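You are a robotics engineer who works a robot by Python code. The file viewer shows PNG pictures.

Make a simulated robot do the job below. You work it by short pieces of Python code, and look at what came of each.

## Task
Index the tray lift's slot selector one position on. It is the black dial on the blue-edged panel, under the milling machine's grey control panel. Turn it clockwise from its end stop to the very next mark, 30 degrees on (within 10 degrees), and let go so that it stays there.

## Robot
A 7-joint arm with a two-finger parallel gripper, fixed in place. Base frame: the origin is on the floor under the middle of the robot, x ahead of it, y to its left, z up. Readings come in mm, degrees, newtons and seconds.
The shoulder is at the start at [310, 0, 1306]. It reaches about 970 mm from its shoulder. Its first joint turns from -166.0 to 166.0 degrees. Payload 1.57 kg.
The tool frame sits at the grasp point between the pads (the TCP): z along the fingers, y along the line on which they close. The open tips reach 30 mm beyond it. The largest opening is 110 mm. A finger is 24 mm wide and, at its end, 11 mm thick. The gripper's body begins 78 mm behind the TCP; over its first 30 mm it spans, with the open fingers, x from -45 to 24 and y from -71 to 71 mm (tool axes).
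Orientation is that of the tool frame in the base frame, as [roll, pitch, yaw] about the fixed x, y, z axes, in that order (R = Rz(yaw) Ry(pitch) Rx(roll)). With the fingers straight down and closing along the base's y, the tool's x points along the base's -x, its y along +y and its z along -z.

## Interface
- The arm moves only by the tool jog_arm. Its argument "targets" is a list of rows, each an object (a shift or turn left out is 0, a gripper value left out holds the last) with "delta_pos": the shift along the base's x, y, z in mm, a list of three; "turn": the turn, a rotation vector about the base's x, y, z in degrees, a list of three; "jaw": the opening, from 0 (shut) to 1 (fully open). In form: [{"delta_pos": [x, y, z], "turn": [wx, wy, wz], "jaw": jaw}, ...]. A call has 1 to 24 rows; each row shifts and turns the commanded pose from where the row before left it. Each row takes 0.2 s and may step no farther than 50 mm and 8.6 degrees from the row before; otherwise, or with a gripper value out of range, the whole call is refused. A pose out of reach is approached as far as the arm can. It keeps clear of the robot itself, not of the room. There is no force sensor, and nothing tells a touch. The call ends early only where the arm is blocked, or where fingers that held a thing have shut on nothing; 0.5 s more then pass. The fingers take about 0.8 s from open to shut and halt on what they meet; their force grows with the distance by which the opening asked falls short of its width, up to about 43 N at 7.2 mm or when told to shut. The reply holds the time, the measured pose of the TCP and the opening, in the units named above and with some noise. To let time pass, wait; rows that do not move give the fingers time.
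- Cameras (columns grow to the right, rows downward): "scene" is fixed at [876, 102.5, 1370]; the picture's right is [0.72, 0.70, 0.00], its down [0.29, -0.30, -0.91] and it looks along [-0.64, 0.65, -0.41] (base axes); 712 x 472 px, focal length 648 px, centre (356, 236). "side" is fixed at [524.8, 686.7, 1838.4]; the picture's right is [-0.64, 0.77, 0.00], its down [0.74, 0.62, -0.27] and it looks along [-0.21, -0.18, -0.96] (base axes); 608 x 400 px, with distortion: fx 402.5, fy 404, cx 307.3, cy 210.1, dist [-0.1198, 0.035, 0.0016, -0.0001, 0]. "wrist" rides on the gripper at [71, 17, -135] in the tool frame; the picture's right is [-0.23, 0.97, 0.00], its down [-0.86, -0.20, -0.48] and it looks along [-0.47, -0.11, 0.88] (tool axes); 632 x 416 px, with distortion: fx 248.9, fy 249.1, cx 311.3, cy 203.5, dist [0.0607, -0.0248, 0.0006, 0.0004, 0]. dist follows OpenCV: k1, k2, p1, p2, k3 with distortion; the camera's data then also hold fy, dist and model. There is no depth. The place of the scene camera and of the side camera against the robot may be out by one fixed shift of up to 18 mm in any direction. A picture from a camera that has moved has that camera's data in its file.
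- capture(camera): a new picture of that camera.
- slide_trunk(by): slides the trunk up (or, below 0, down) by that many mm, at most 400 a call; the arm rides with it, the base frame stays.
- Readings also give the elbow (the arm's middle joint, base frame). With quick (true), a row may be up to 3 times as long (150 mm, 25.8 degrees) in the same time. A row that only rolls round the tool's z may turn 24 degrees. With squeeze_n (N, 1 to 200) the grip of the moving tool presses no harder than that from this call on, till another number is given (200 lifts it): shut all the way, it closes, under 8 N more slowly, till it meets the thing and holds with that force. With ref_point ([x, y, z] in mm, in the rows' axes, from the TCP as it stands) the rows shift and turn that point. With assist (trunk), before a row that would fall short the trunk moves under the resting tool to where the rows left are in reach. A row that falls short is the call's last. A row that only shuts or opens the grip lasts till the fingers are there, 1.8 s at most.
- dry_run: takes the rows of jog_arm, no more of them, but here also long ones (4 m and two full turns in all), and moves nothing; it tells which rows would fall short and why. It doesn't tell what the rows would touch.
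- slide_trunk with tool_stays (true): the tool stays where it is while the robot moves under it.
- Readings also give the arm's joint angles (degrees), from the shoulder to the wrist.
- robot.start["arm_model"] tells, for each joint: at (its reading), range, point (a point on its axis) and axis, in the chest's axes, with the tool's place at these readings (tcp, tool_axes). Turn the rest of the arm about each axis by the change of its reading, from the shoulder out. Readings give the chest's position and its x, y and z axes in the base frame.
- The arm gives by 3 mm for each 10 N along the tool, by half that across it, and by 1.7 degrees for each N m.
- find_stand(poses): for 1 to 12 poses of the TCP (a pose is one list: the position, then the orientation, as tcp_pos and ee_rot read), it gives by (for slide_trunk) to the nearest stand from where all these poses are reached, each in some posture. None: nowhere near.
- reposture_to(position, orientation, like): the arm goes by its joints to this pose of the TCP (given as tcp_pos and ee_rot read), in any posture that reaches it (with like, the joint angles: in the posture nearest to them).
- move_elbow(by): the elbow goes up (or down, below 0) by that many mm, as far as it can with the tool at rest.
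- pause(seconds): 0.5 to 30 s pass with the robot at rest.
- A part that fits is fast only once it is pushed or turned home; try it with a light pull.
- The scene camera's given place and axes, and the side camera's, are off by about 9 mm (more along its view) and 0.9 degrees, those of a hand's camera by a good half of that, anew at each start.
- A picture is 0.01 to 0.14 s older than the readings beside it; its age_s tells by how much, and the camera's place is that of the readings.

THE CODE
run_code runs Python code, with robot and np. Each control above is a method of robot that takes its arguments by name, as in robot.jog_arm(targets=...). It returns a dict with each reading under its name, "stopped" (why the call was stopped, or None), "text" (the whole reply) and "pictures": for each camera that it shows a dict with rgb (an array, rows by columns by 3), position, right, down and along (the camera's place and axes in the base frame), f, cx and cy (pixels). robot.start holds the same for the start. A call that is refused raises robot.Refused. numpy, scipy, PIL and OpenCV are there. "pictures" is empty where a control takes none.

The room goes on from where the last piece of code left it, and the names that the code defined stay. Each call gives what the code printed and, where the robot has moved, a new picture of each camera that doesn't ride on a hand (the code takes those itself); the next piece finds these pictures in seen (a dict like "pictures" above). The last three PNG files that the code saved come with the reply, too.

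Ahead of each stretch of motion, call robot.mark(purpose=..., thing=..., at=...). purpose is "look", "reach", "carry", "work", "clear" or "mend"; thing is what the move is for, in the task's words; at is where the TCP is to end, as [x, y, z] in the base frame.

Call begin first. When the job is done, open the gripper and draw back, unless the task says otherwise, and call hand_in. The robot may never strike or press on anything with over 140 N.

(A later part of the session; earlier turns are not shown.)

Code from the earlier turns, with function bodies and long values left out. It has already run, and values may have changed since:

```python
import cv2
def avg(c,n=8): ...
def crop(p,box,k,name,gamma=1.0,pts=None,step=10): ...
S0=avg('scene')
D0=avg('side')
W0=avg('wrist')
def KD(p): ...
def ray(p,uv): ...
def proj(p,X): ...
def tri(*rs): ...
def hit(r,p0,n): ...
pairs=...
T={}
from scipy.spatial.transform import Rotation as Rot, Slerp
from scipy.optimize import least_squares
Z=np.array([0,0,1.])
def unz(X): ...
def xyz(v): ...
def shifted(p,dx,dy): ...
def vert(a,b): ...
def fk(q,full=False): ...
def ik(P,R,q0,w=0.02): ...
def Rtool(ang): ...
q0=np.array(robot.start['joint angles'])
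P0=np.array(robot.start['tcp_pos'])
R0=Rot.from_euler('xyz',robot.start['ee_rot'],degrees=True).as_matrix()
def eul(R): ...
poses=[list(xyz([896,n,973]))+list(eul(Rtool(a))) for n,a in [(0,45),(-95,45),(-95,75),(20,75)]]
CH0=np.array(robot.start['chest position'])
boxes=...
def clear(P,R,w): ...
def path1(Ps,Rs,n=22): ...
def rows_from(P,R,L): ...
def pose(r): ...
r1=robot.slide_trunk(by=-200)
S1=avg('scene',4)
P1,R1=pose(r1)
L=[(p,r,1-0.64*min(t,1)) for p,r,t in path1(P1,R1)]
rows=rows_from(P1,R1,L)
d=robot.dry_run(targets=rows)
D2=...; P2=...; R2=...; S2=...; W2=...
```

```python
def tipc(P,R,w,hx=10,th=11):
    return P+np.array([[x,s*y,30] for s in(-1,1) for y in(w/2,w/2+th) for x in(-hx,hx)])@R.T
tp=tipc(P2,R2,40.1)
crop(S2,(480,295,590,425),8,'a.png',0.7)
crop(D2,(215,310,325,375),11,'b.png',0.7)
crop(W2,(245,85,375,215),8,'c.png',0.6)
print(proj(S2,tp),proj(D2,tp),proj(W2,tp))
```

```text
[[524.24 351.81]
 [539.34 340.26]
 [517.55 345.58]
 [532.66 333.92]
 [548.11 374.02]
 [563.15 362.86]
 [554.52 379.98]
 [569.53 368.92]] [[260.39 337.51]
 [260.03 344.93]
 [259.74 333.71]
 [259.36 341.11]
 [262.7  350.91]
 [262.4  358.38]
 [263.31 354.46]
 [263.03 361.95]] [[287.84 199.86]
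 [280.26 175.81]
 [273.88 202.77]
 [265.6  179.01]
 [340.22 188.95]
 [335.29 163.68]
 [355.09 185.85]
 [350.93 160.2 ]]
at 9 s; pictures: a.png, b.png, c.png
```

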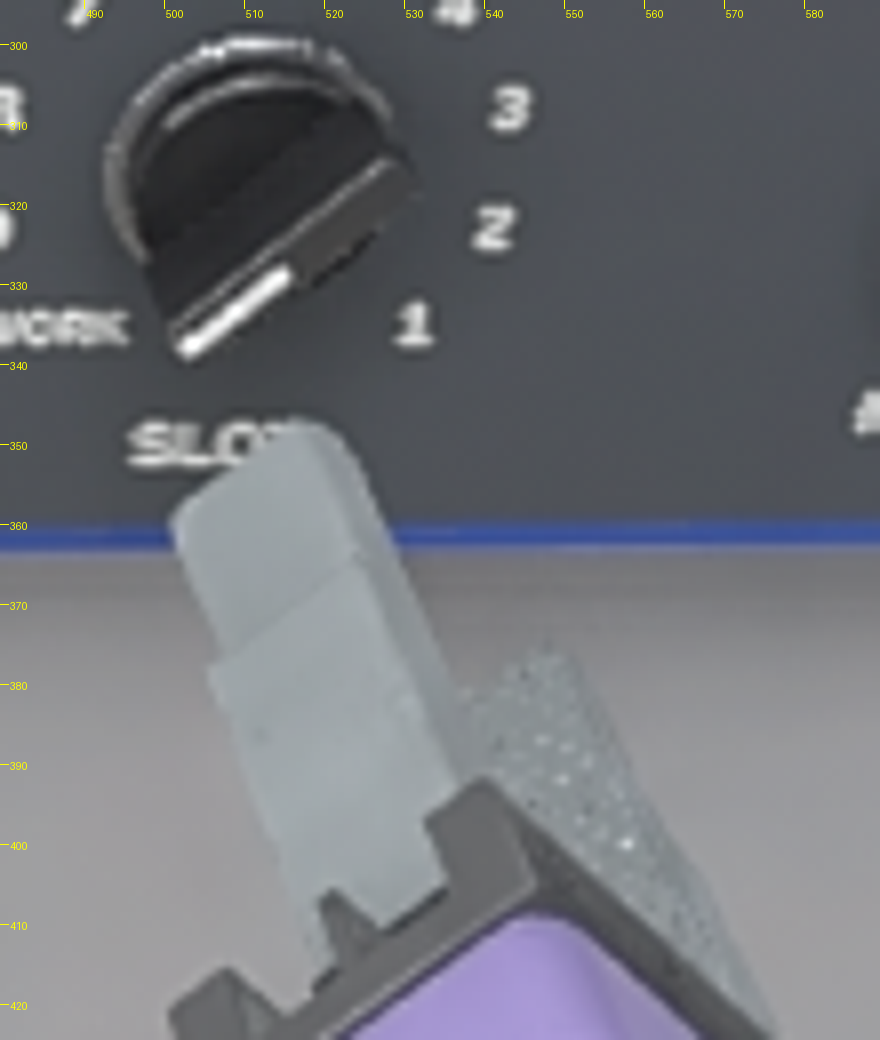

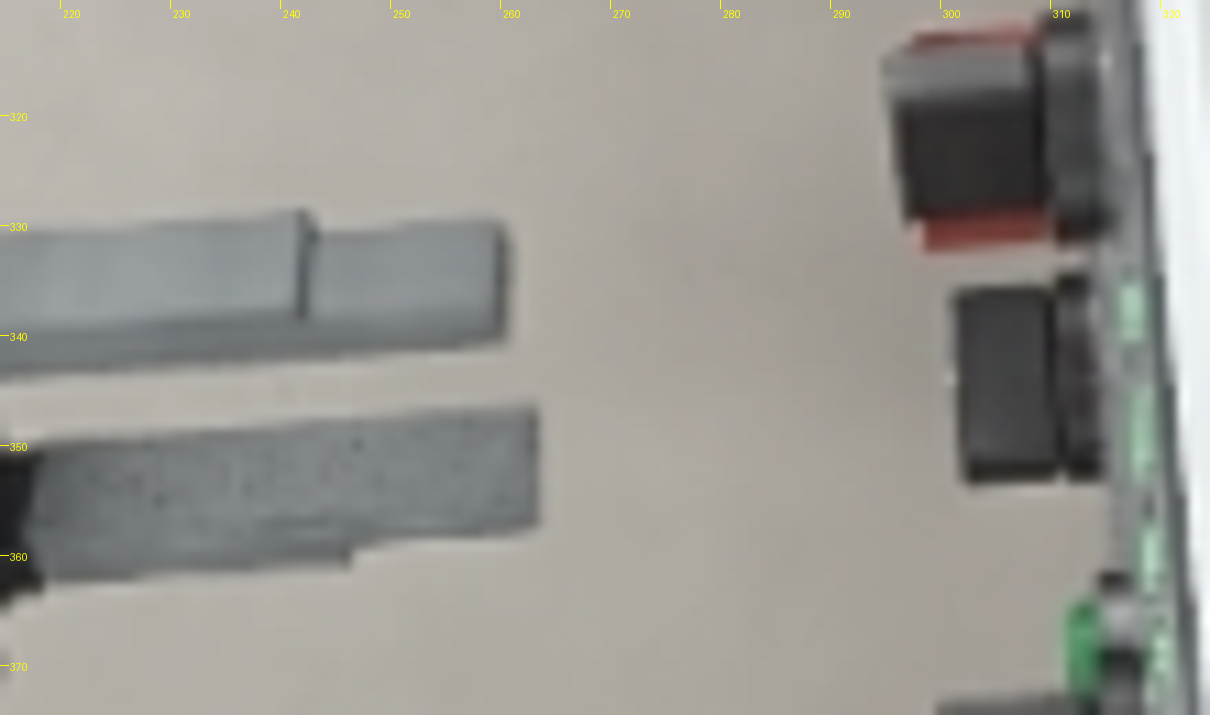

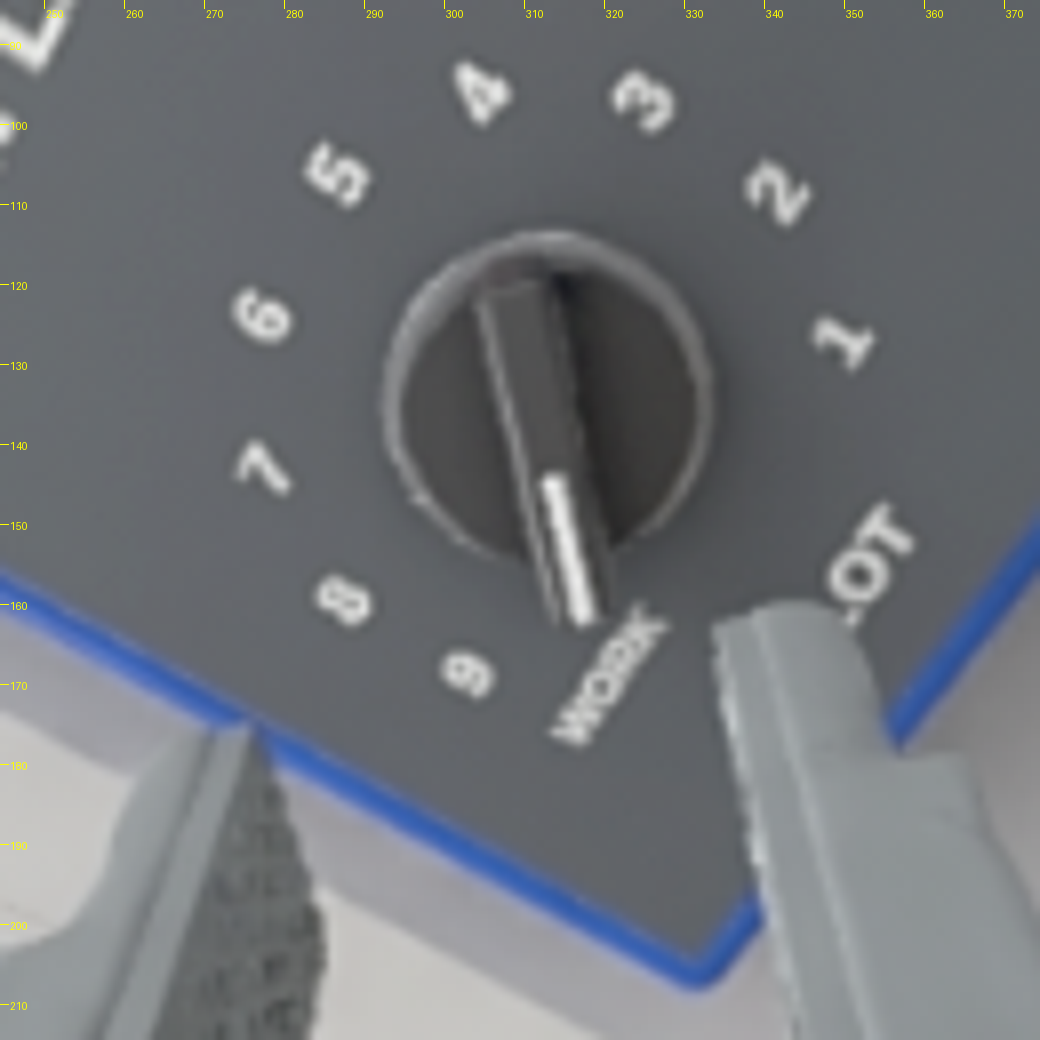

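```python
def cen(p,uv,r):
    g=p['rgb'].astype(float).mean(2);x,y=uv
    for it in range(3):
        yy,xx=np.mgrid[:g.shape[0],:g.shape[1]];m=(xx-x)**2+(yy-y)**2<=r*r
        bg=np.percentile(g[m],30);w=np.clip(g-bg-12,0,None)*m
        x,y=(w*xx).sum()/w.sum(),(w*yy).sum()/w.sum()
    return np.array([x,y])
dS={1:(531.3,335.3),2:(541.2,323),3:(543.3,308),4:(536.8,295),5:(522.6,288),6:(505.4,288),7:(489.8,294.7),8:(480,308),9:(478.6,323)}
dW={1:(350,127),2:(341.8,108.5),3:(325,97),4:(304.6,96),5:(286.6,106.2),6:(277.2,124),7:(277.2,143),8:(287.4,159.5),9:(303,168.7)}
dS={k:cen(S0,v,5.5) for k,v in dS.items()};dW={k:cen(W2,v,6.5) for k,v in dW.items()}
def adj(p,d):
    q=dict(p);A=np.array([p['right'],p['down'],p['along']]).T
    q['position']=p['position']+A@d[:3];A=A@Rot.from_rotvec(np.radians(d[3:6])).as_matrix()
    q['right'],q['down'],q['along']=A.T;return q
def wcam(P,R):
    # nominal wrist camera from the tool pose
    q=dict(W2);q['position']=P+R@WT[0]
    q['right'],q['down'],q['along']=(R@WT[1]).T;return q
def meanpose(n=10):
    rs=[robot.capture(camera='wrist') for i in range(n)]
    if 'tcp_pos' not in rs[0]: return None
    return np.mean([r['tcp_pos'] for r in rs],0),Rot.from_euler('xyz',[r['ee_rot'] for r in rs],degrees=True).mean().as_matrix()
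mp=meanpose();print(mp)
if mp: P2,R2=mp
WT=(R2.T@(W2['position']-P2),R2.T@np.array([W2['right'],W2['down'],W2['along']]).T);print(WT)
crop(S0,(440,215,670,370),6,'a.png',0.7)
crop(W2,(130,0,500,220),4,'b.png',0.7,step=20)
crop(S1,(30,150,230,300),6,'c.png',0.7)
```

```text
None
(array([  71.19,   17.42, -136.51]), array([[-0.23, -0.86, -0.47],
       [ 0.97, -0.2 , -0.11],
       [ 0.  , -0.48,  0.88]]))
at 9 s; pictures: a.png, b.png, c.png
```

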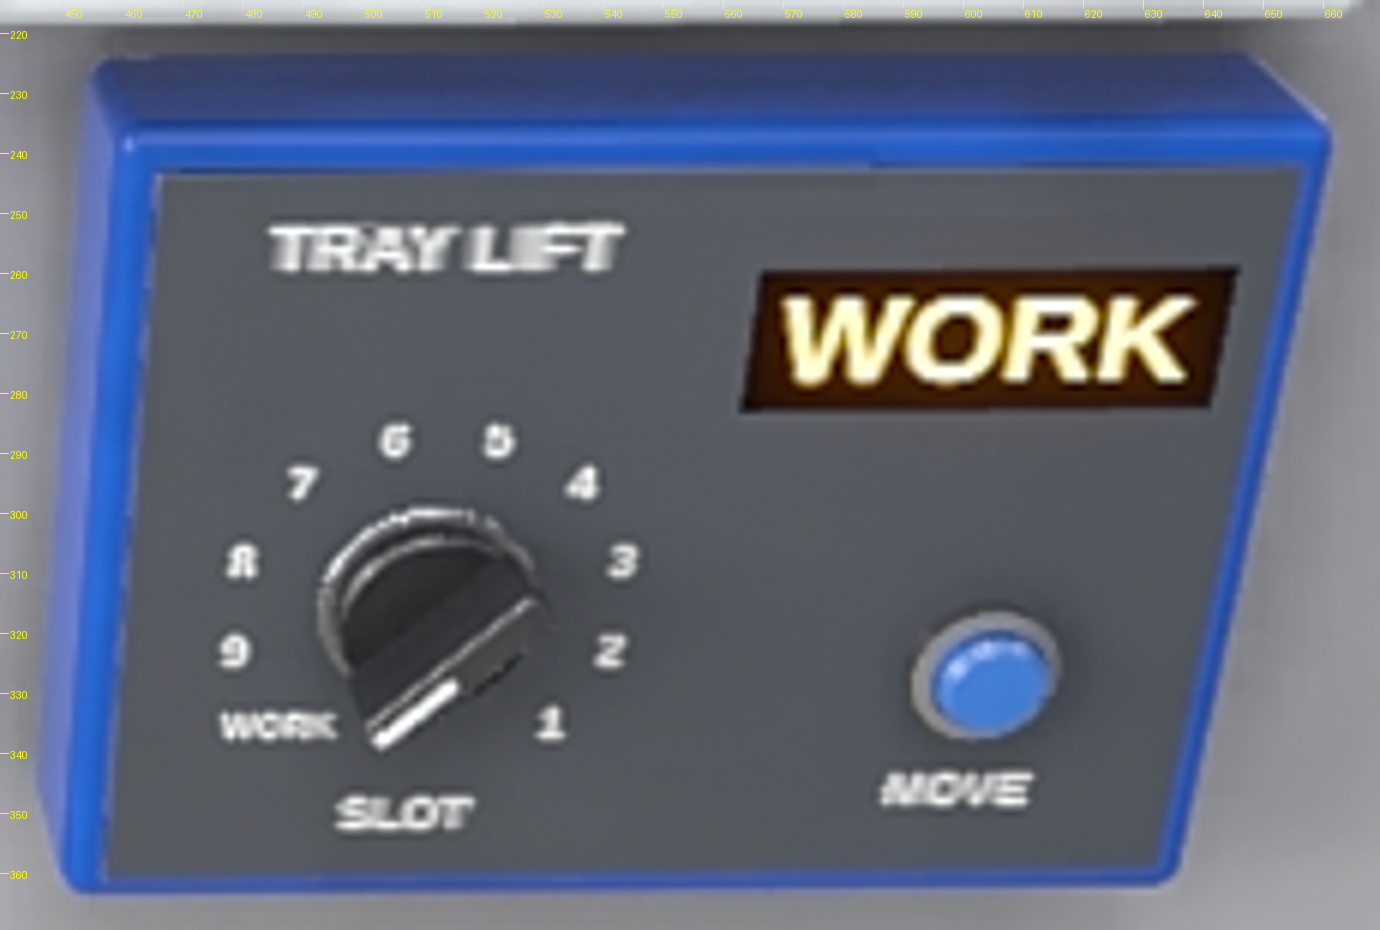

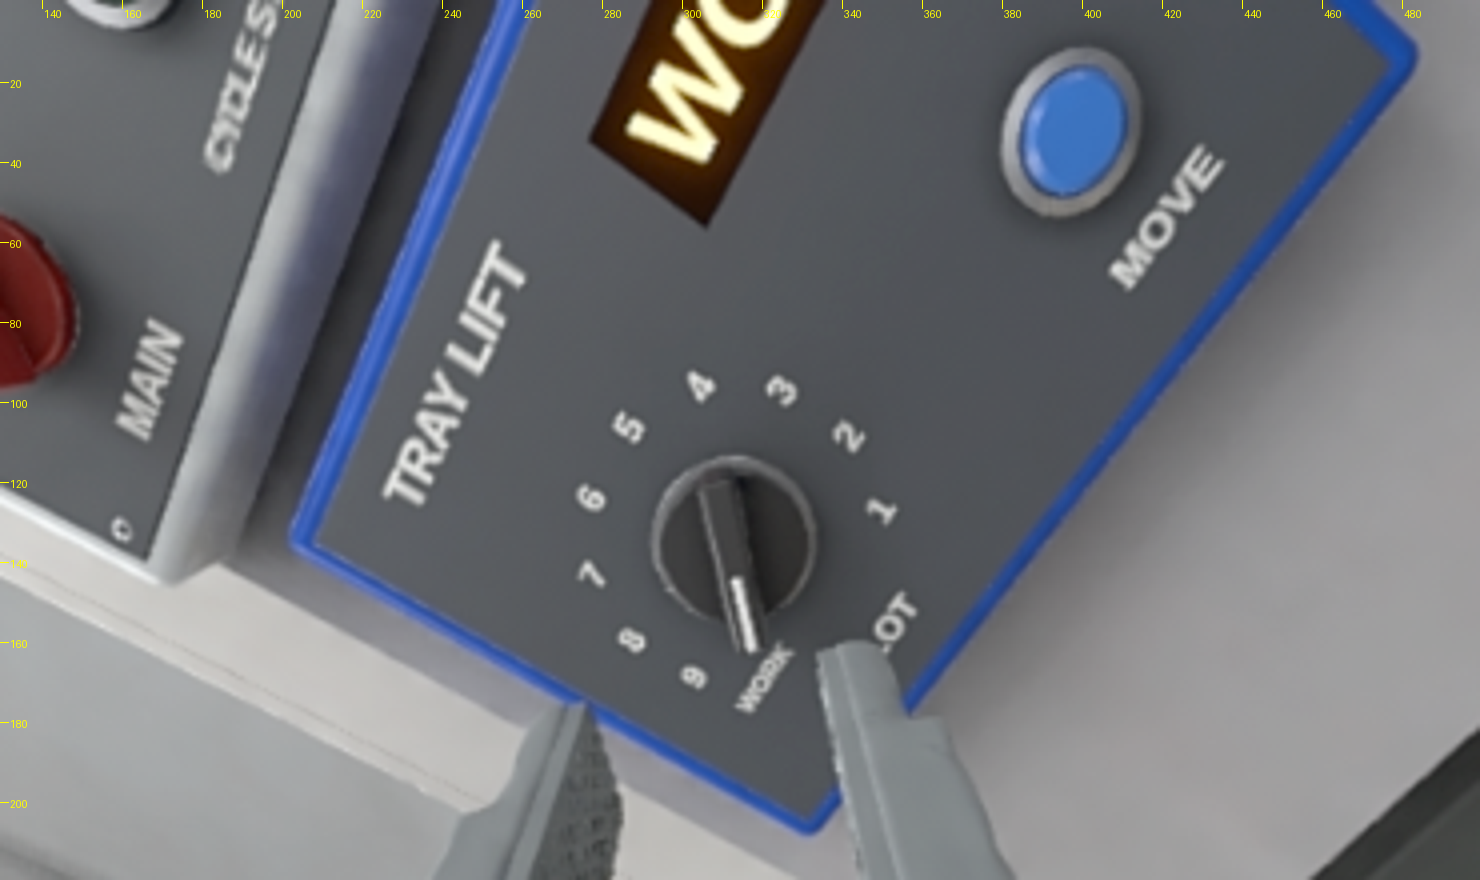

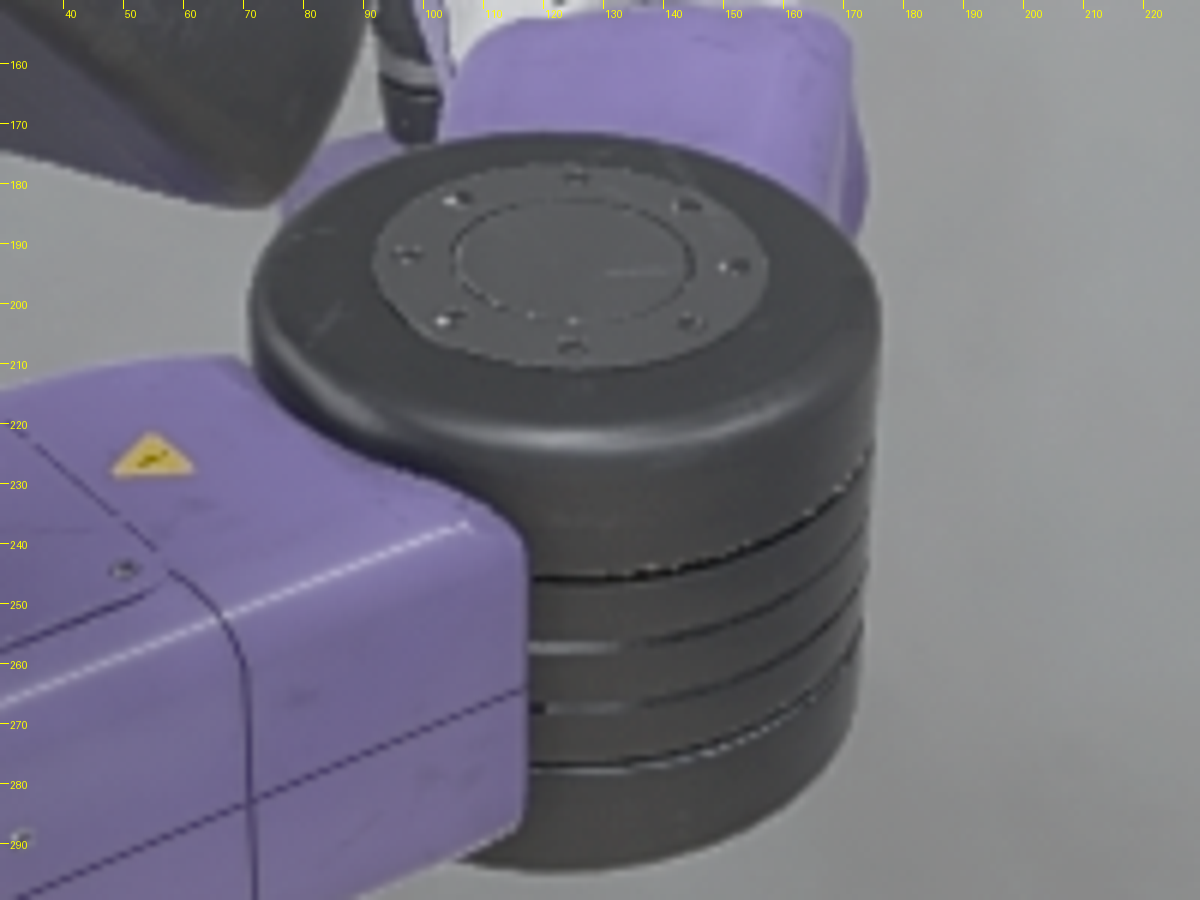

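```python
Ws=[robot.capture(camera='wrist')['pictures']['wrist'] for i in range(10)]
print(np.std([w['position'] for w in Ws],0),np.mean([w['position'] for w in Ws],0),W2['position'])
CT=np.array([71,17,-135.])
P2m=W2['position']-R2@CT;P0m=W0['position']-R0@CT;print(unz(P2m),P0m)
def model(x):
    c=x[18:21];ya=np.radians(x[21]);u=np.array([np.cos(ya),np.sin(ya),0]);n=np.array([np.sin(ya),-np.cos(ya),0])
    return c,u,n,(lambda a,b,h=0:c+a*u+b*Z+h*n)
def res(x,show=False):
    s=adj(S0,x[0:6]);d=adj(D0,x[6:12]);w=adj(W2,x[12:18]);w0=adj(W0,x[12:18])
    c,u,n,pp=model(x)
    rad,H,ang,r_in,r_out,l,rr,t,b,dl,dr,dt,db,hm,um=x[22:37]
    ex=x[37:].reshape(-1,3)
    o=[]
    def ob(name,cam,X,uv,sg):
        e=proj(cam,X)[0]-np.array(uv);o.extend(e/sg)
        if show:print(name,e)
    for k in dS:
        a=np.radians(165-30*k);X=pp(rad*np.sin(a),rad*np.cos(a));ob('s%d'%k,s,X,dS[k],.7);ob('w%d'%k,w,X,dW[k],.7)
    a=np.radians(ang)
    for r_,us,uw in[(r_in,(515.3,328.3),(313.3,143.8)),(r_out,(502,338.6),(317.5,162.5))]:
        X=pp(r_*np.sin(a),r_*np.cos(a),H);ob('sp',s,X,us,.5);ob('wp',w,X,uw,.5)
    ob('dtop',d,pp(0,0,H),(301.3,344.4),.5)
    for X,us,uw in[(pp(l,t),(465.5,243.2),(208,134.7)),(pp(l,b),(457,360.7),(331.3,203.7)),(pp(rr,b),(632.3,359.3),(477.5,14.5)),(pp(rr,t),(657,241.8),None),(pp(dl,dt),(566.3,259.5),(276.5,34.2)),(pp(dl,db),(562.7,283.2),(306.2,56.3)),(pp(dr,dt),(646.3,258.7),None),(pp(dr,db),(641.2,282.3),None)]:
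        ob('sc',s,X,us,.5)
        if uw:ob('wc',w,X,uw,.5)
    ob('smove',s,pp(um,0,hm),(604.5,328.3),.7);ob('wmove',w,pp(um,0,hm),(398,32),.7)
    ob('screw',s,ex[0],(448.4,209),.5);ob('screw',w,ex[0],(159.8,131.7),.5);ob('screw',d,ex[0],(311,297.5),1)
    for i,k in[(1,'chuck'),(2,'hatch')]:
        ob(k,s,ex[i],pairs[k][0],1);ob(k,d,ex[i],pairs[k][1],1)
    o.extend([(ex[1]-ex[2])@n/.3,(ex[1]-ex[2])[2]/.3])
    T2=lambda v:P2m+R2@np.array(v,float);T0=lambda v:P0m+R0@np.array(v,float)
    ob('f',s,T2([0,-30,30]),(508.6,352.5),1);ob('f',s,T2([11.5,20,30]),(549,374.5),1)
    ob('f0',s,T0([0,-60,30]),(71,149.3),1.2);ob('f0',s,T0([0,60,30]),(149,133.7),1.2)
    ob('fd',d,T2([0,-25,30]),(260.7,335.1),.5);ob('fd',d,T2([0,25,30]),(263.4,352),.5)
    ob('fd0',d,T0([0,-60,30]),(386.7,53),1.2);ob('fd0',d,T0([0,60,30]),(433.2,84.8),1.2)
    for v,uv in[([11.5,-20,30],(276.3,174.8)),([-11.5,-20,30],(285.3,203)),([11.5,20,30],(333.3,162.6))]:ob('fw',w,T2(v),uv,1)
    for v,uv in[([11.5,-55,30],(230.5,186.3)),([-11.5,-55,30],(241.5,212)),([11.5,55,30],(385.5,151.5)),([-11.5,55,30],(387.5,181))]:ob('fw0',w0,T0(v),uv,1.3)
    o.extend(x[0:6]/[12,12,16,.9,.9,.9]);o.extend(x[6:12]/[12,12,16,.9,.9,.9]);o.extend(x[12:18]/[4,4,6,.5,.5,.5])
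    return np.array(o)
x0=np.r_[np.zeros(18),xyz([896,-135,973]),44.8,40,28,-135,2,19,-65,160,95,-60,60,150,70,40,6,115,T['screw'],T['chuck'],T['hatch']]
sol=least_squares(res,x0,loss='soft_l1');x=sol.x;res(x,True)
sd=np.sqrt(np.diag(np.linalg.inv(sol.jac.T@sol.jac)))
print(x[:18].reshape(3,6));print(unz(x[18:21]),x[18:37]);print(sd[18:37])
c,u_,n_,pp=model(x);print('dial top in tool frame',R2.T@(pp(0,0,x[23])-P2m))
```

```text
[0. 0. 0.] [ 784.1  570.8 1012.1] [ 784.1  570.8 1012.1]
[896.59  12.45 973.64] [ -13.74  522.8  1153.18]
s1 [-0.1  -0.23]
w1 [-0.1 -0.3]
s2 [ 0.02 -0.45]
w2 [ 0.26 -0.15]
s3 [-0.26 -0.08]
w3 [ 0.2  -0.11]
s4 [-0.43 -0.18]
w4 [-0.04 -0.02]
s5 [-0.16 -0.68]
w5 [ 0.3  -0.09]
s6 [-0.21 -0.43]
w6 [ 0.14 -0.14]
s7 [-0.45  0.71]
w7 [0.69 0.56]
s8 [-0.25  0.25]
w8 [ 0.05 -0.21]
s9 [-0.33  0.01]
w9 [ 0.14 -0.13]
sp [0.09 0.09]
wp [ 0.38 -0.05]
sp [ 0.07 -0.12]
wp [0.02 0.12]
dtop [ 0.08 -0.16]
sc [0.73 0.02]
wc [-0.66  0.14]
sc [ 0.28 -0.07]
wc [-0.19  0.66]
sc [0.43 0.09]
wc [-0.07  0.09]
sc [-0.1   0.51]
sc [-0.14 -0.21]
wc [ 0.01 -0.04]
sc [ 0.   -0.25]
wc [ 0.07 -0.02]
sc [-0.17  0.17]
sc [0.17 0.21]
smove [0.41 0.18]
wmove [-14.12  -0.23]
screw [-0.1   0.02]
screw [-0.04  0.01]
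screw [0.18 1.1 ]
chuck [-0.06  0.07]
chuck [0.17 0.07]
hatch [ 0.32 -0.07]
hatch [-0.07 -0.45]
f [1.17 0.37]
f [-0.93 -0.39]
f0 [0.06 0.27]
f0 [-0.81  0.05]
fd [-0.17  0.29]
fd [-0.03 -0.1 ]
fd0 [0.83 0.12]
fd0 [-0.54 -0.72]
fw [0.66 0.25]
fw [ 0.65 -0.13]
fw [-0.37  0.37]
fw0 [-0.56 -1.68]
fw0 [ 0.11 -0.65]
fw0 [-0.67 -0.55]
fw0 [0.01 0.8 ]
[[ 12.98  -6.77 -11.75   0.6    0.14   0.02]
 [  1.54   2.26 -19.03  -0.04  -0.17  -0.08]
 [  2.59  -3.47   1.09  -0.88  -0.18  -0.23]]
[ 904.05 -128.38  973.79] [ 551.03  728.12  973.79   44.83   40.02   27.99 -133.78    1.22   21.26
  -61.04  160.75   97.04  -65.09   57.82  152.07   75.74   44.43   30.8
  104.03]
[0.99 0.91 0.81 0.33 0.3  0.89 1.35 0.52 0.54 0.55 1.03 0.7  0.58 0.41
 1.   0.56 0.49 1.64 0.85]
dial top in tool frame [  5.39   5.   112.85]
at 9 s; pictures: none, as the robot has not moved
```

```python
e0=res(x);bad=int(np.argmax(np.abs(e0)));keep=np.ones(len(e0),bool);keep[bad]=False
sol=least_squares(lambda v:res(v)[keep],x,loss='soft_l1');x=sol.x
print(x[:18].reshape(3,6));print(unz(x[18:21]),x[18:37])
c,u_,n_,pp=model(x);print('dial top in tool frame',R2.T@(pp(0,0,x[23])-P2m))
Sa=adj(S0,x[:6]);Da=adj(D0,x[6:12]);Wa=adj(W2,x[12:18])
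for uv in[(301.3,344.4),(310.4,344),(314.5,344)]:
    X=hit(ray(Da,uv),c,Z);print((X-c)@n_,(X-c)@u_)
for uv in[(304,121.5),(313.3,119),(313.5,163),(321.5,161)]:
    X=hit(ray(Wa,uv),pp(0,0,x[23]),n_);print(Rtool(45).T@(X-c))
```

```text
[[ 13.75  -6.87 -11.46   0.6    0.1    0.02]
 [  0.81   2.53 -18.91  -0.02  -0.12  -0.08]
 [  3.07  -3.22   1.13  -0.81  -0.32  -0.24]]
[ 904.07 -128.23  974.11] [ 551.14  728.03  974.11   44.85   39.97   27.93 -133.98    1.3    21.33
  -61.02  160.54   96.95  -65.14   57.81  151.89   75.61   44.3    30.35
  103.64]
dial top in tool frame [  5.63   4.79 112.76]
28.104573269942794 0.27382757371152733
8.952477117359583 1.0624319127358717
0.3540973607812948 1.7938127913634518
[ 21.38  -4.2  -27.92]
[ 21.61   4.9  -27.92]
[-20.83  -4.48 -27.95]
[-20.56   4.02 -27.94]
at 9 s; pictures: none, as the robot has not moved
```

```python
G=pp(0,0,44);RG=Rtool(45)
robot.mark(purpose='reach',thing="the tray lift's slot selector (black dial)",at=[float(v) for v in G])
dv=G-P2m;dn=(dv@n_)*n_;dl_=dv-dn
fr=[0.1,0.28,0.48,0.66,0.8,0.9,0.965,1.0]
L=[(P2m+dn*f+dl_*min(1,f/0.66),RG,None) for f in fr]
r3=robot.jog_arm(targets=rows_from(P2m,RG,L));print(r3['text'])
P3,R3=pose(r3)
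S3=avg('scene');D3=avg('side');W3=avg('wrist')
P3m=W3['position']-R3@CT;print(RG.T@(P3-G),RG.T@(P3m-G))
W3a=adj(W3,x[12:18])
mk=[pp(40*np.sin(np.radians(165-30*k)),40*np.cos(np.radians(165-30*k))) for k in range(1,10)]+[pp(r*np.sin(np.radians(-135)),r*np.cos(np.radians(-135)),28) for r in(1.3,21.3)]
crop(W3,(220,100,400,280),6,'a.png',0.6,proj(W3a,np.array(mk)))
crop(D3,(255,310,335,375),12,'b.png',0.7)
```

```text
clock: 10.8
tcp_pos: [581.5, 698.9, 972.6]
ee_rot: [-90.0, -45.3, 44.9]
gripper_width: 40.1
joint angles: [-37.9, 62.7, -36.8, 42.7, -60.0, 73.0, -36.5]
elbow: [574.6, 235.1, 955.9]
joints allow a turn about the tool's z of: [220.0, -140.0]
trunk travel left (down, up): [-281.0, 329.0]
chest position: [310.3, 2.0, 1104.4]
chest axes: [[1.0, 0.0, -0.0006], [0.0, 1.0, -0.0012], [0.0006, 0.0012, 1.0]]
[-0.38  1.76  1.94] [-1.04  0.55  0.22]
at 11 s; pictures: scene, side, a.png, b.png
```

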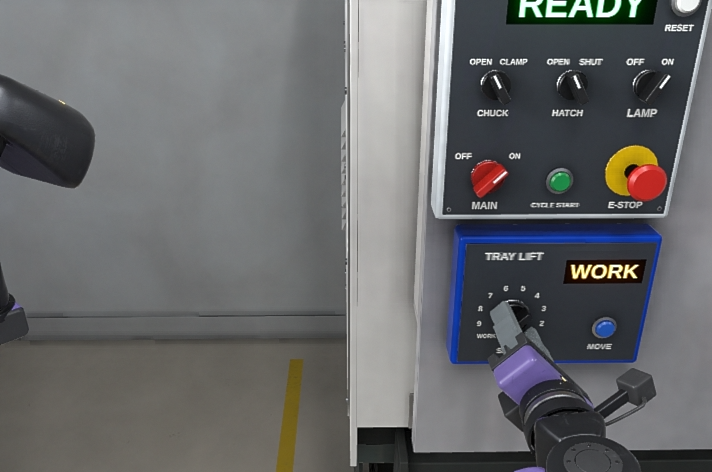

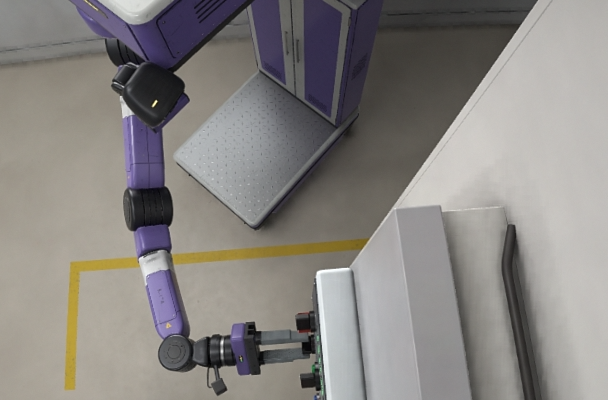

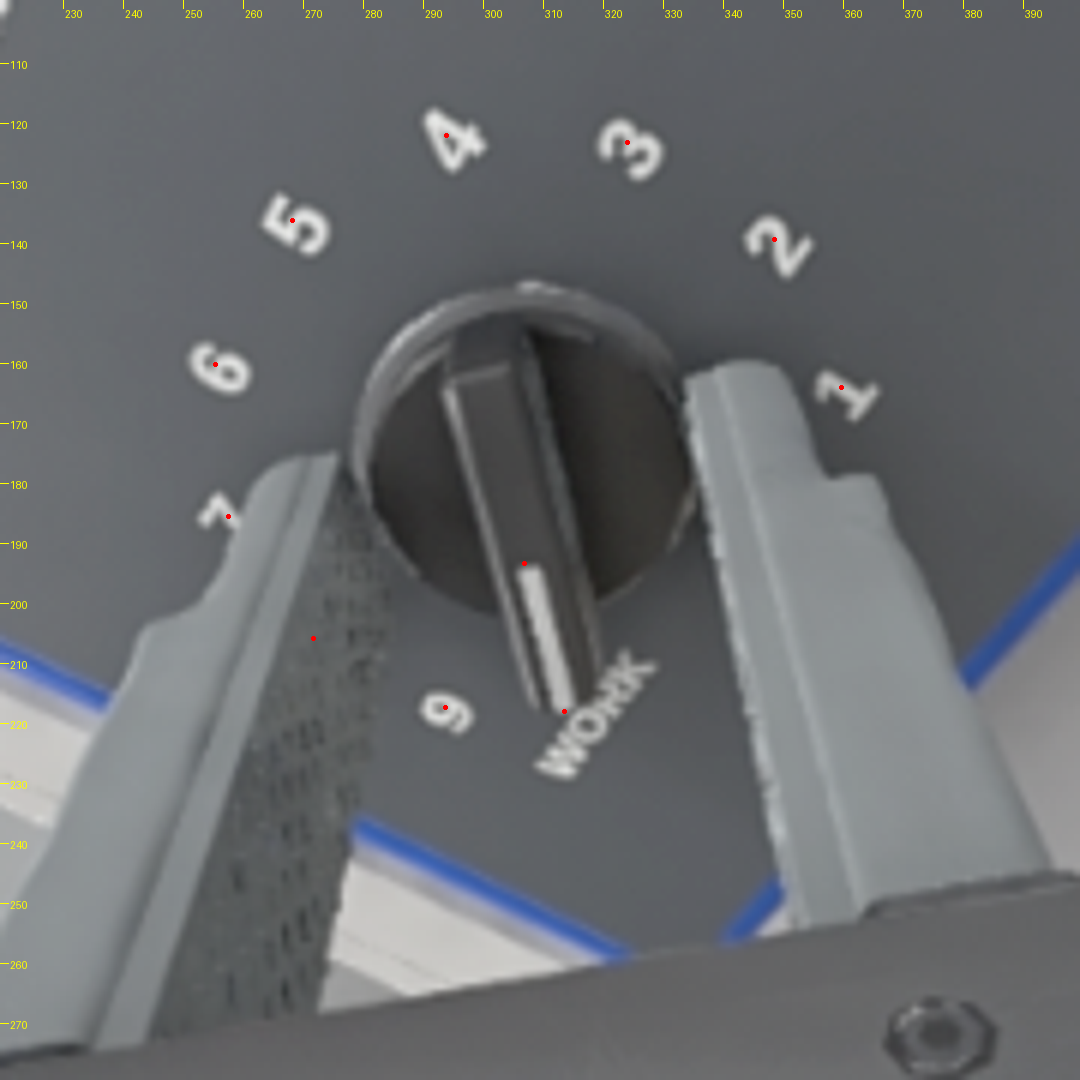

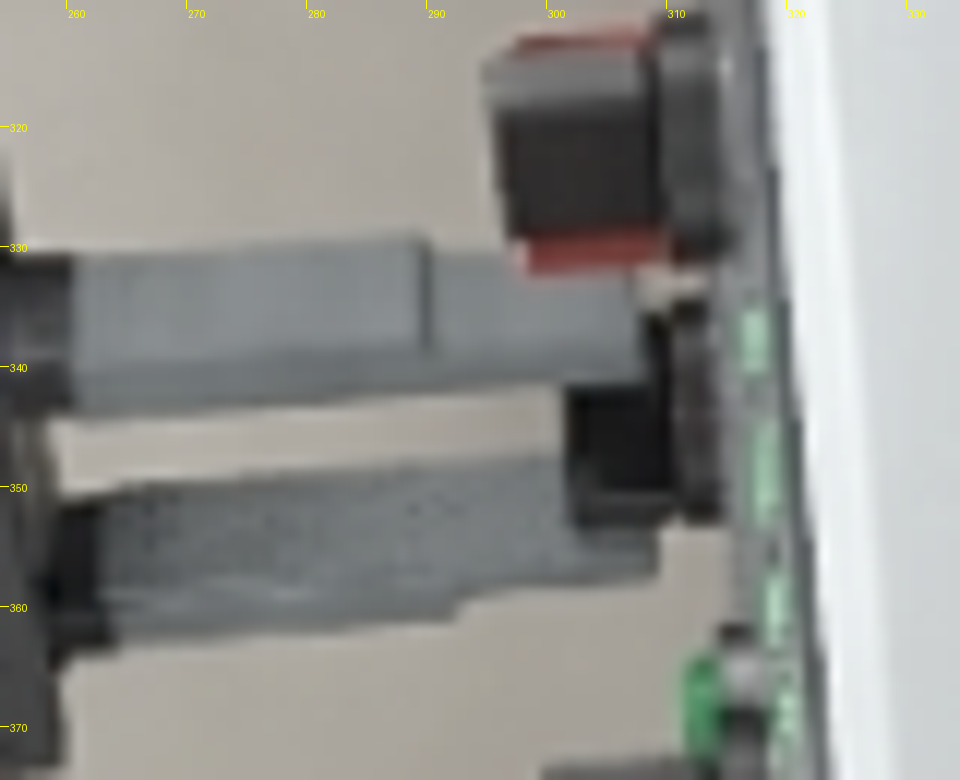

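```python
robot.mark(purpose='work',thing="the tray lift's slot selector (black dial)",at=[float(v) for v in G])
r4=robot.jog_arm(targets=[{'jaw':0.0}],squeeze_n=30);print(r4['text'])
W4=avg('wrist',4)
if r4['stopped'] is None and 4<r4['gripper_width']<14:
    r5=robot.jog_arm(targets=[{'turn':[float(v) for v in -n_*a]} for a in[2.5,4.5,5.5,5.5,5.5,4,2.5]]);print(r5['text'])
    W5=avg('wrist');crop(W5,(220,100,400,280),6,'b.png',0.6)
crop(W4,(220,100,400,280),6,'a.png',0.6)
```

```text
clock: 12.8
tcp_pos: [581.2, 698.4, 972.8]
ee_rot: [-89.9, -44.8, 45.0]
gripper_width: 8.7
joint angles: [-37.8, 62.7, -36.8, 42.7, -59.9, 73.1, -36.2]
elbow: [574.6, 235.1, 955.9]
joints allow a turn about the tool's z of: [220.0, -140.0]
trunk travel left (down, up): [-281.0, 329.0]
chest position: [310.2, 1.8, 1104.4]
chest axes: [[1.0, 0.0, -0.0005], [0.0, 1.0, -0.0011], [0.0005, 0.0011, 1.0]]
clock: 14.5
tcp_pos: [580.1, 697.9, 975.2]
ee_rot: [-89.9, -15.0, 45.1]
gripper_width: 8.7
joint angles: [-37.0, 63.4, -39.9, 42.6, -57.0, 72.3, -7.0]
elbow: [577.8, 232.4, 962.1]
joints allow a turn about the tool's z of: [190.0, -160.0]
trunk travel left (down, up): [-281.0, 329.0]
chest position: [310.2, 1.5, 1104.4]
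chest axes: [[1.0, 0.0, -0.0005], [0.0, 1.0, -0.0008], [0.0005, 0.0008, 1.0]]
at 14 s; pictures: scene, side, b.png, a.png
```

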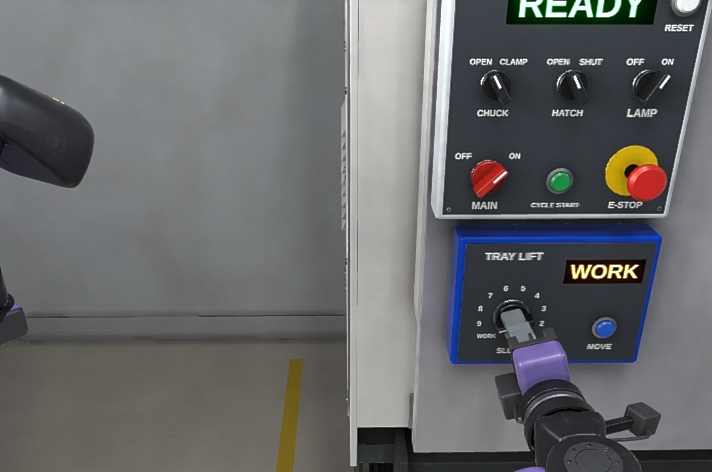

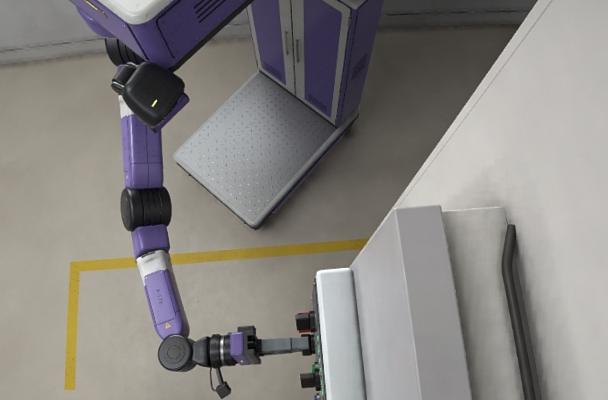

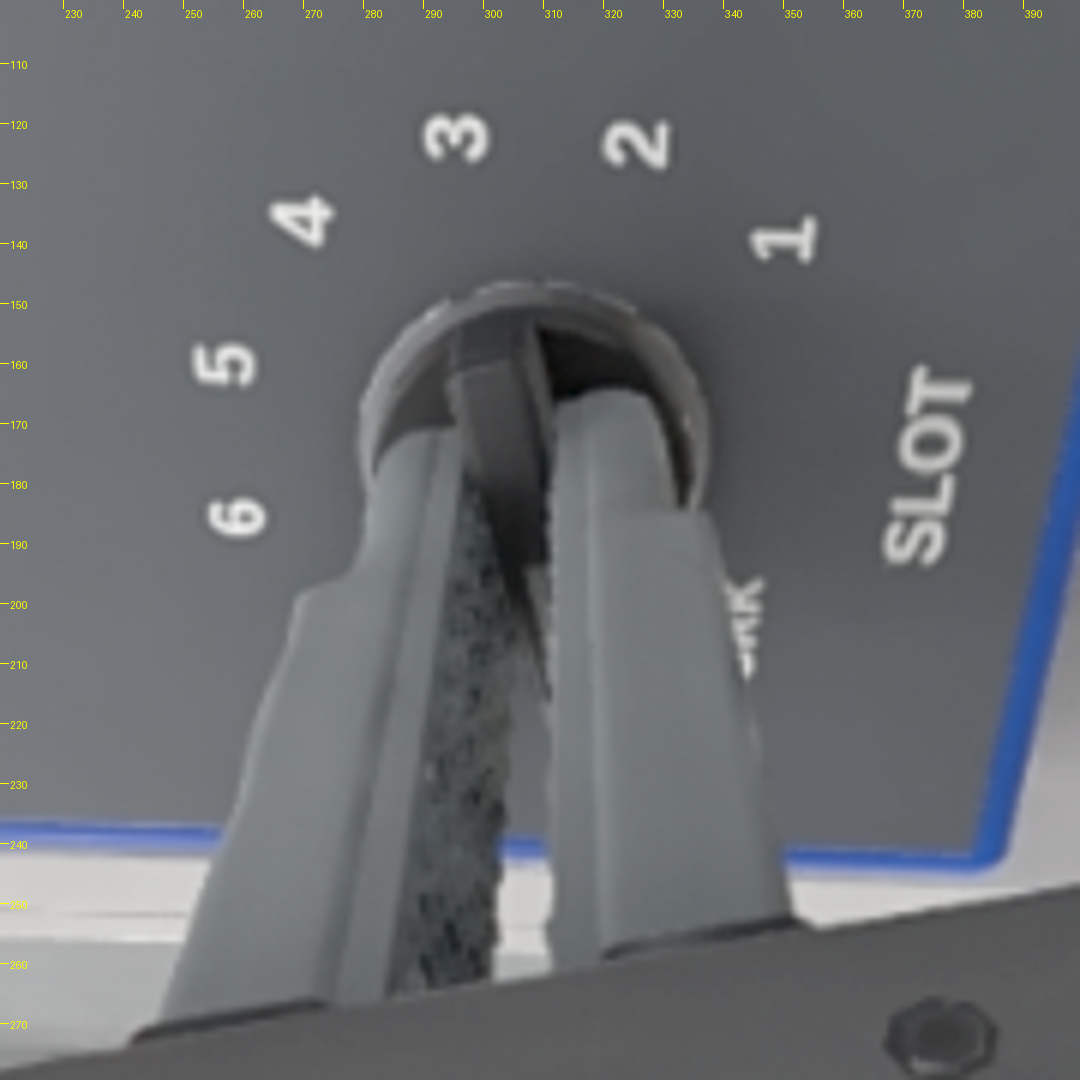

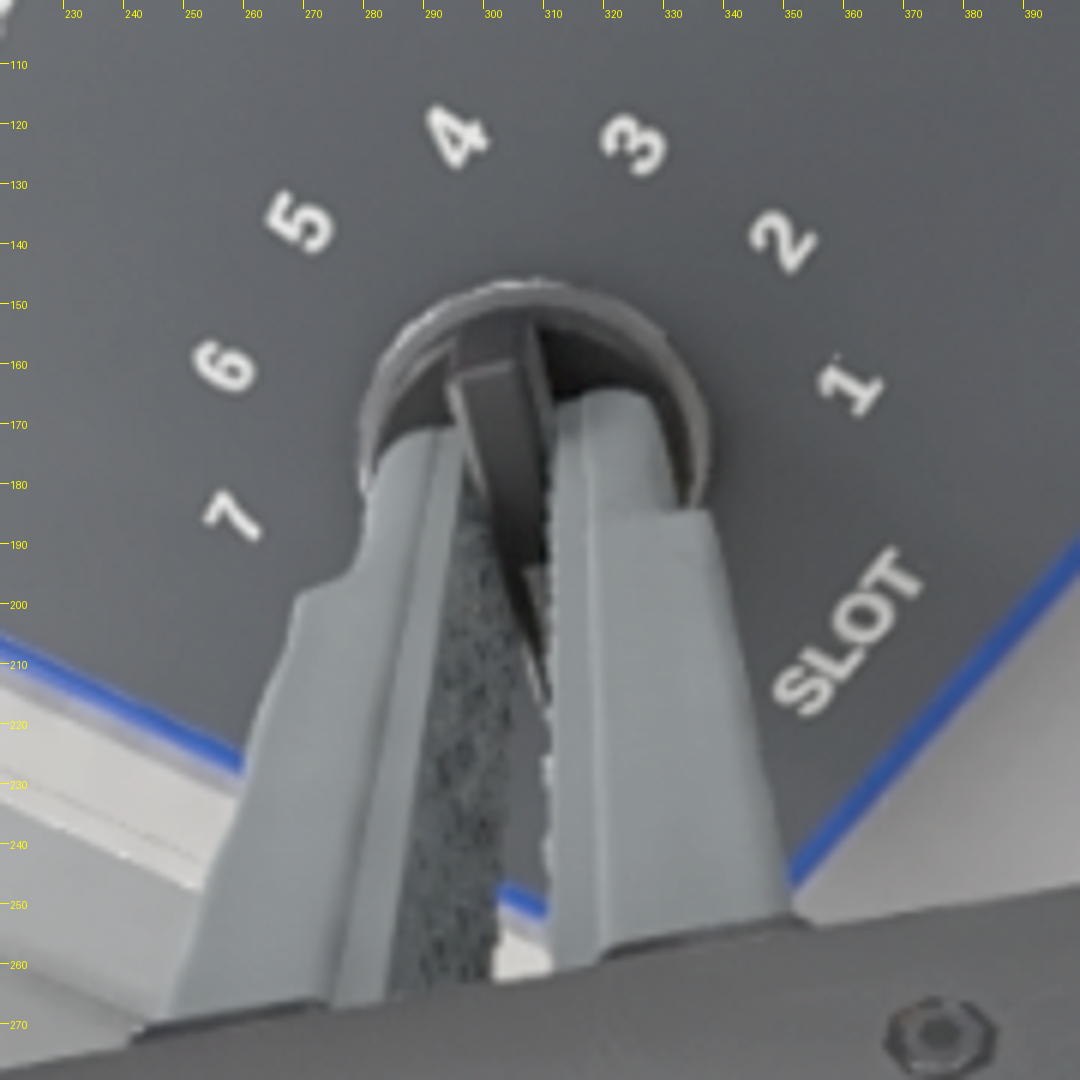

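```python
E=G+130*n_
robot.mark(purpose='clear',thing="the tray lift's slot selector (black dial)",at=[float(v) for v in E])
rows=[{'jaw':0.36}]+[{'delta_pos':[float(v) for v in n_*d],'jaw':j} for d,j in[(8,.36),(20,.4),(32,.6),(34,.8),(24,1.0),(12,1.0)]]
d=robot.dry_run(targets=rows);print(d['text'])
if 'every row is in reach' in d['text']:
    r6=robot.jog_arm(targets=rows);print(r6['text'])
    S6=avg('scene');W6=avg('wrist')
    def pointer(p,cam):
        # rectify the top of the bar and take the white line's direction
        g=np.arange(-26,26,.2);A,B=np.meshgrid(g,g)
        X=c+A.reshape(-1,1)*u_+B.reshape(-1,1)*Z+28*n_
        uv=proj(cam,X).astype(np.float32).reshape(len(g),len(g),2)
        im=cv2.remap(p['rgb'].mean(2).astype(np.float32),uv[...,0],uv[...,1],cv2.INTER_CUBIC)
        n,lab=cv2.connectedComponents((im>150).astype(np.uint8))
        k=min([k for k in range(1,n) if (lab==k).sum()>300],key=lambda k:np.hypot(A,B)[lab==k].min())
        Q=np.c_[A[lab==k],B[lab==k]];m=Q.mean(0);v=np.linalg.svd(Q-m,full_matrices=False)[2][0];v*=np.sign(v@m)
        return round(float(np.degrees(np.arctan2(*v))),1),round(float(np.degrees(np.arctan2(*m))),1)
    print('scene before/after',pointer(S0,Sa),pointer(S6,Sa))
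    print('wrist before/after',pointer(W2,Wa),pointer(W6,adj(W6,x[12:18])))
    crop(S6,(440,215,670,370),5,'a.png',0.7);crop(W6,(230,70,400,210),6,'b.png',0.7)
```

```text
every row is in reach
clock: 16.7
tcp_pos: [672.7, 606.0, 974.8]
ee_rot: [-90.1, -15.2, 44.9]
gripper_width: 110.0
joint angles: [-26.9, 63.1, -37.6, 42.2, -57.6, 83.6, -7.0]
elbow: [613.5, 181.5, 958.9]
joints allow a turn about the tool's z of: [190.0, -160.0]
trunk travel left (down, up): [-281.0, 329.0]
chest position: [310.4, 1.7, 1104.7]
chest axes: [[1.0, 0.0, -0.0007], [0.0, 1.0, -0.001], [0.0007, 0.001, 1.0]]
scene before/after (-134.5, -135.1) (-104.7, -104.5)
wrist before/after (-135.1, -134.0) (-104.7, -107.6)
at 17 s; pictures: scene, side, a.png, b.png
```

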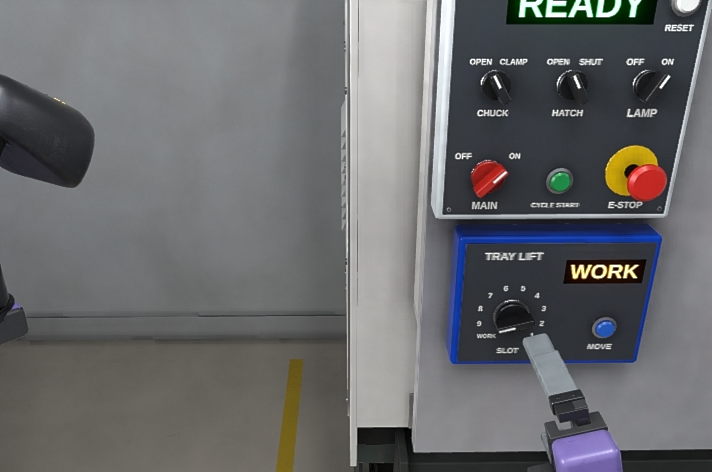

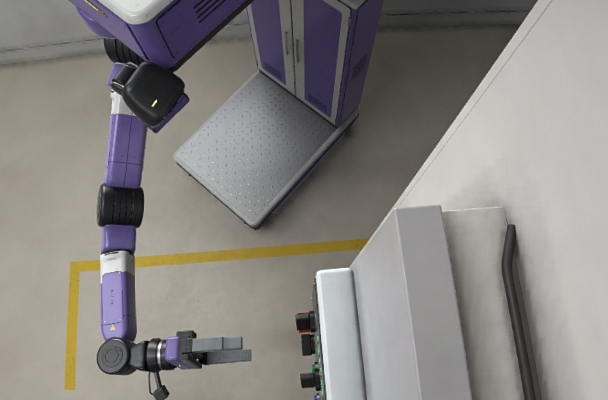

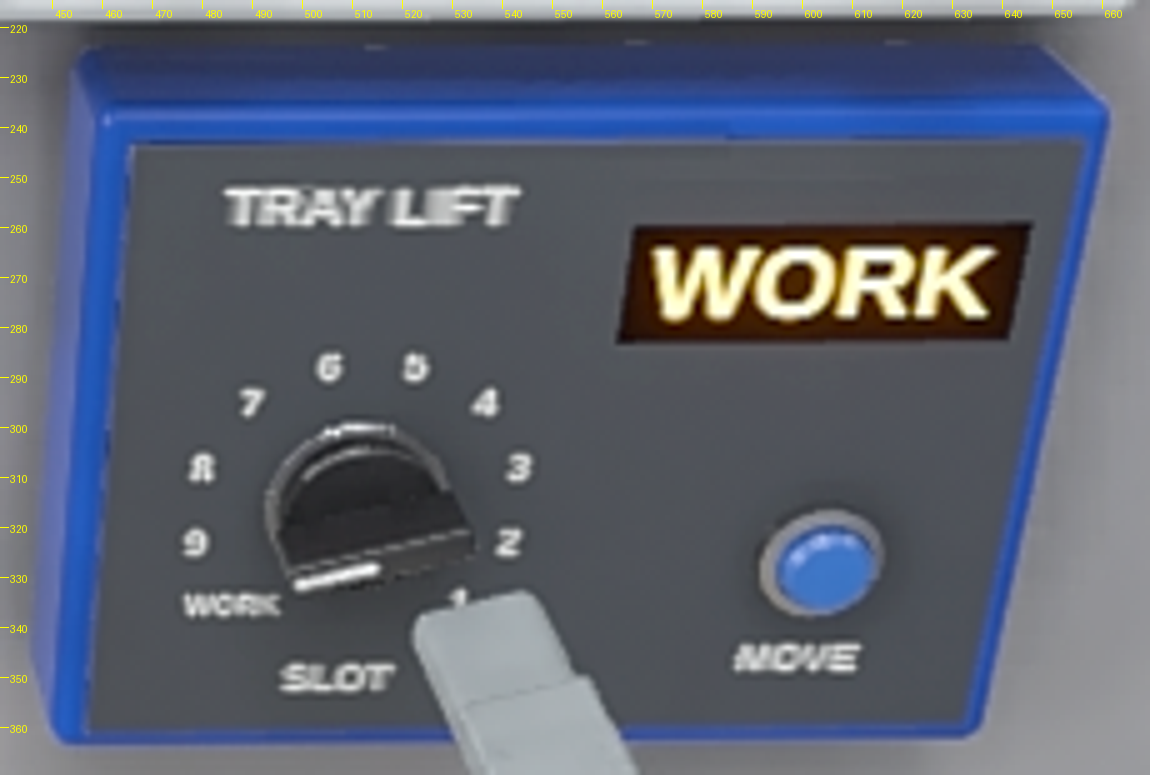

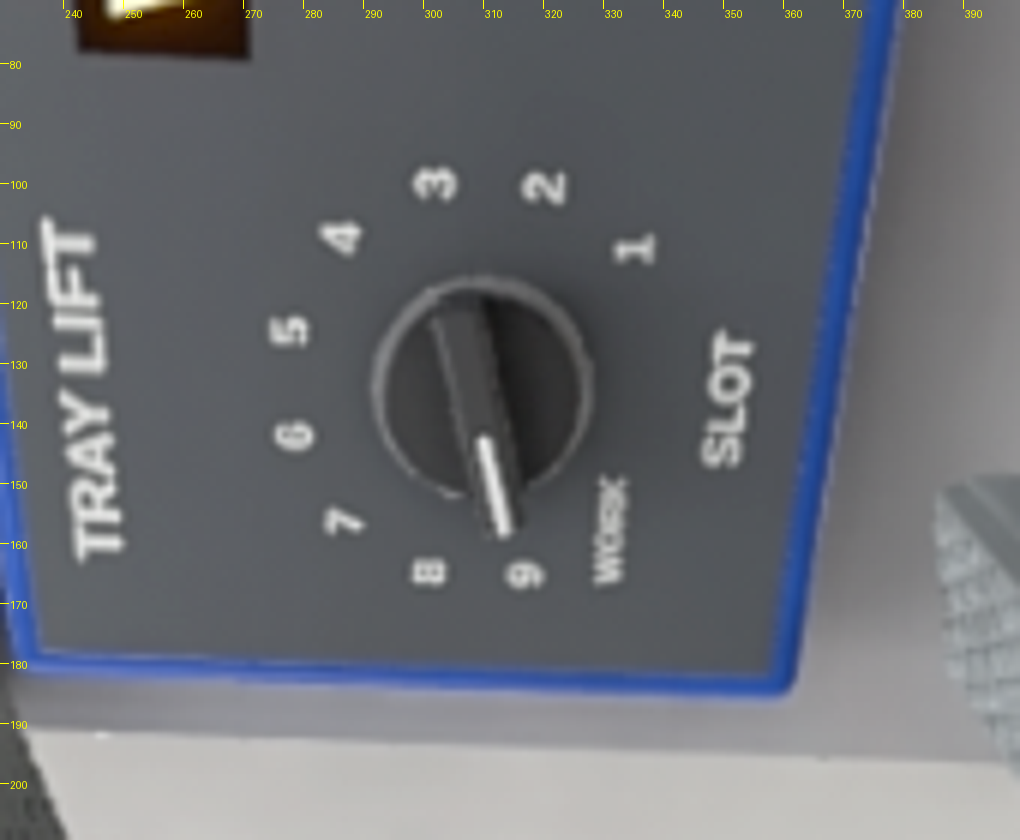

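Request:
hand_in()

```text
Handed in.
```

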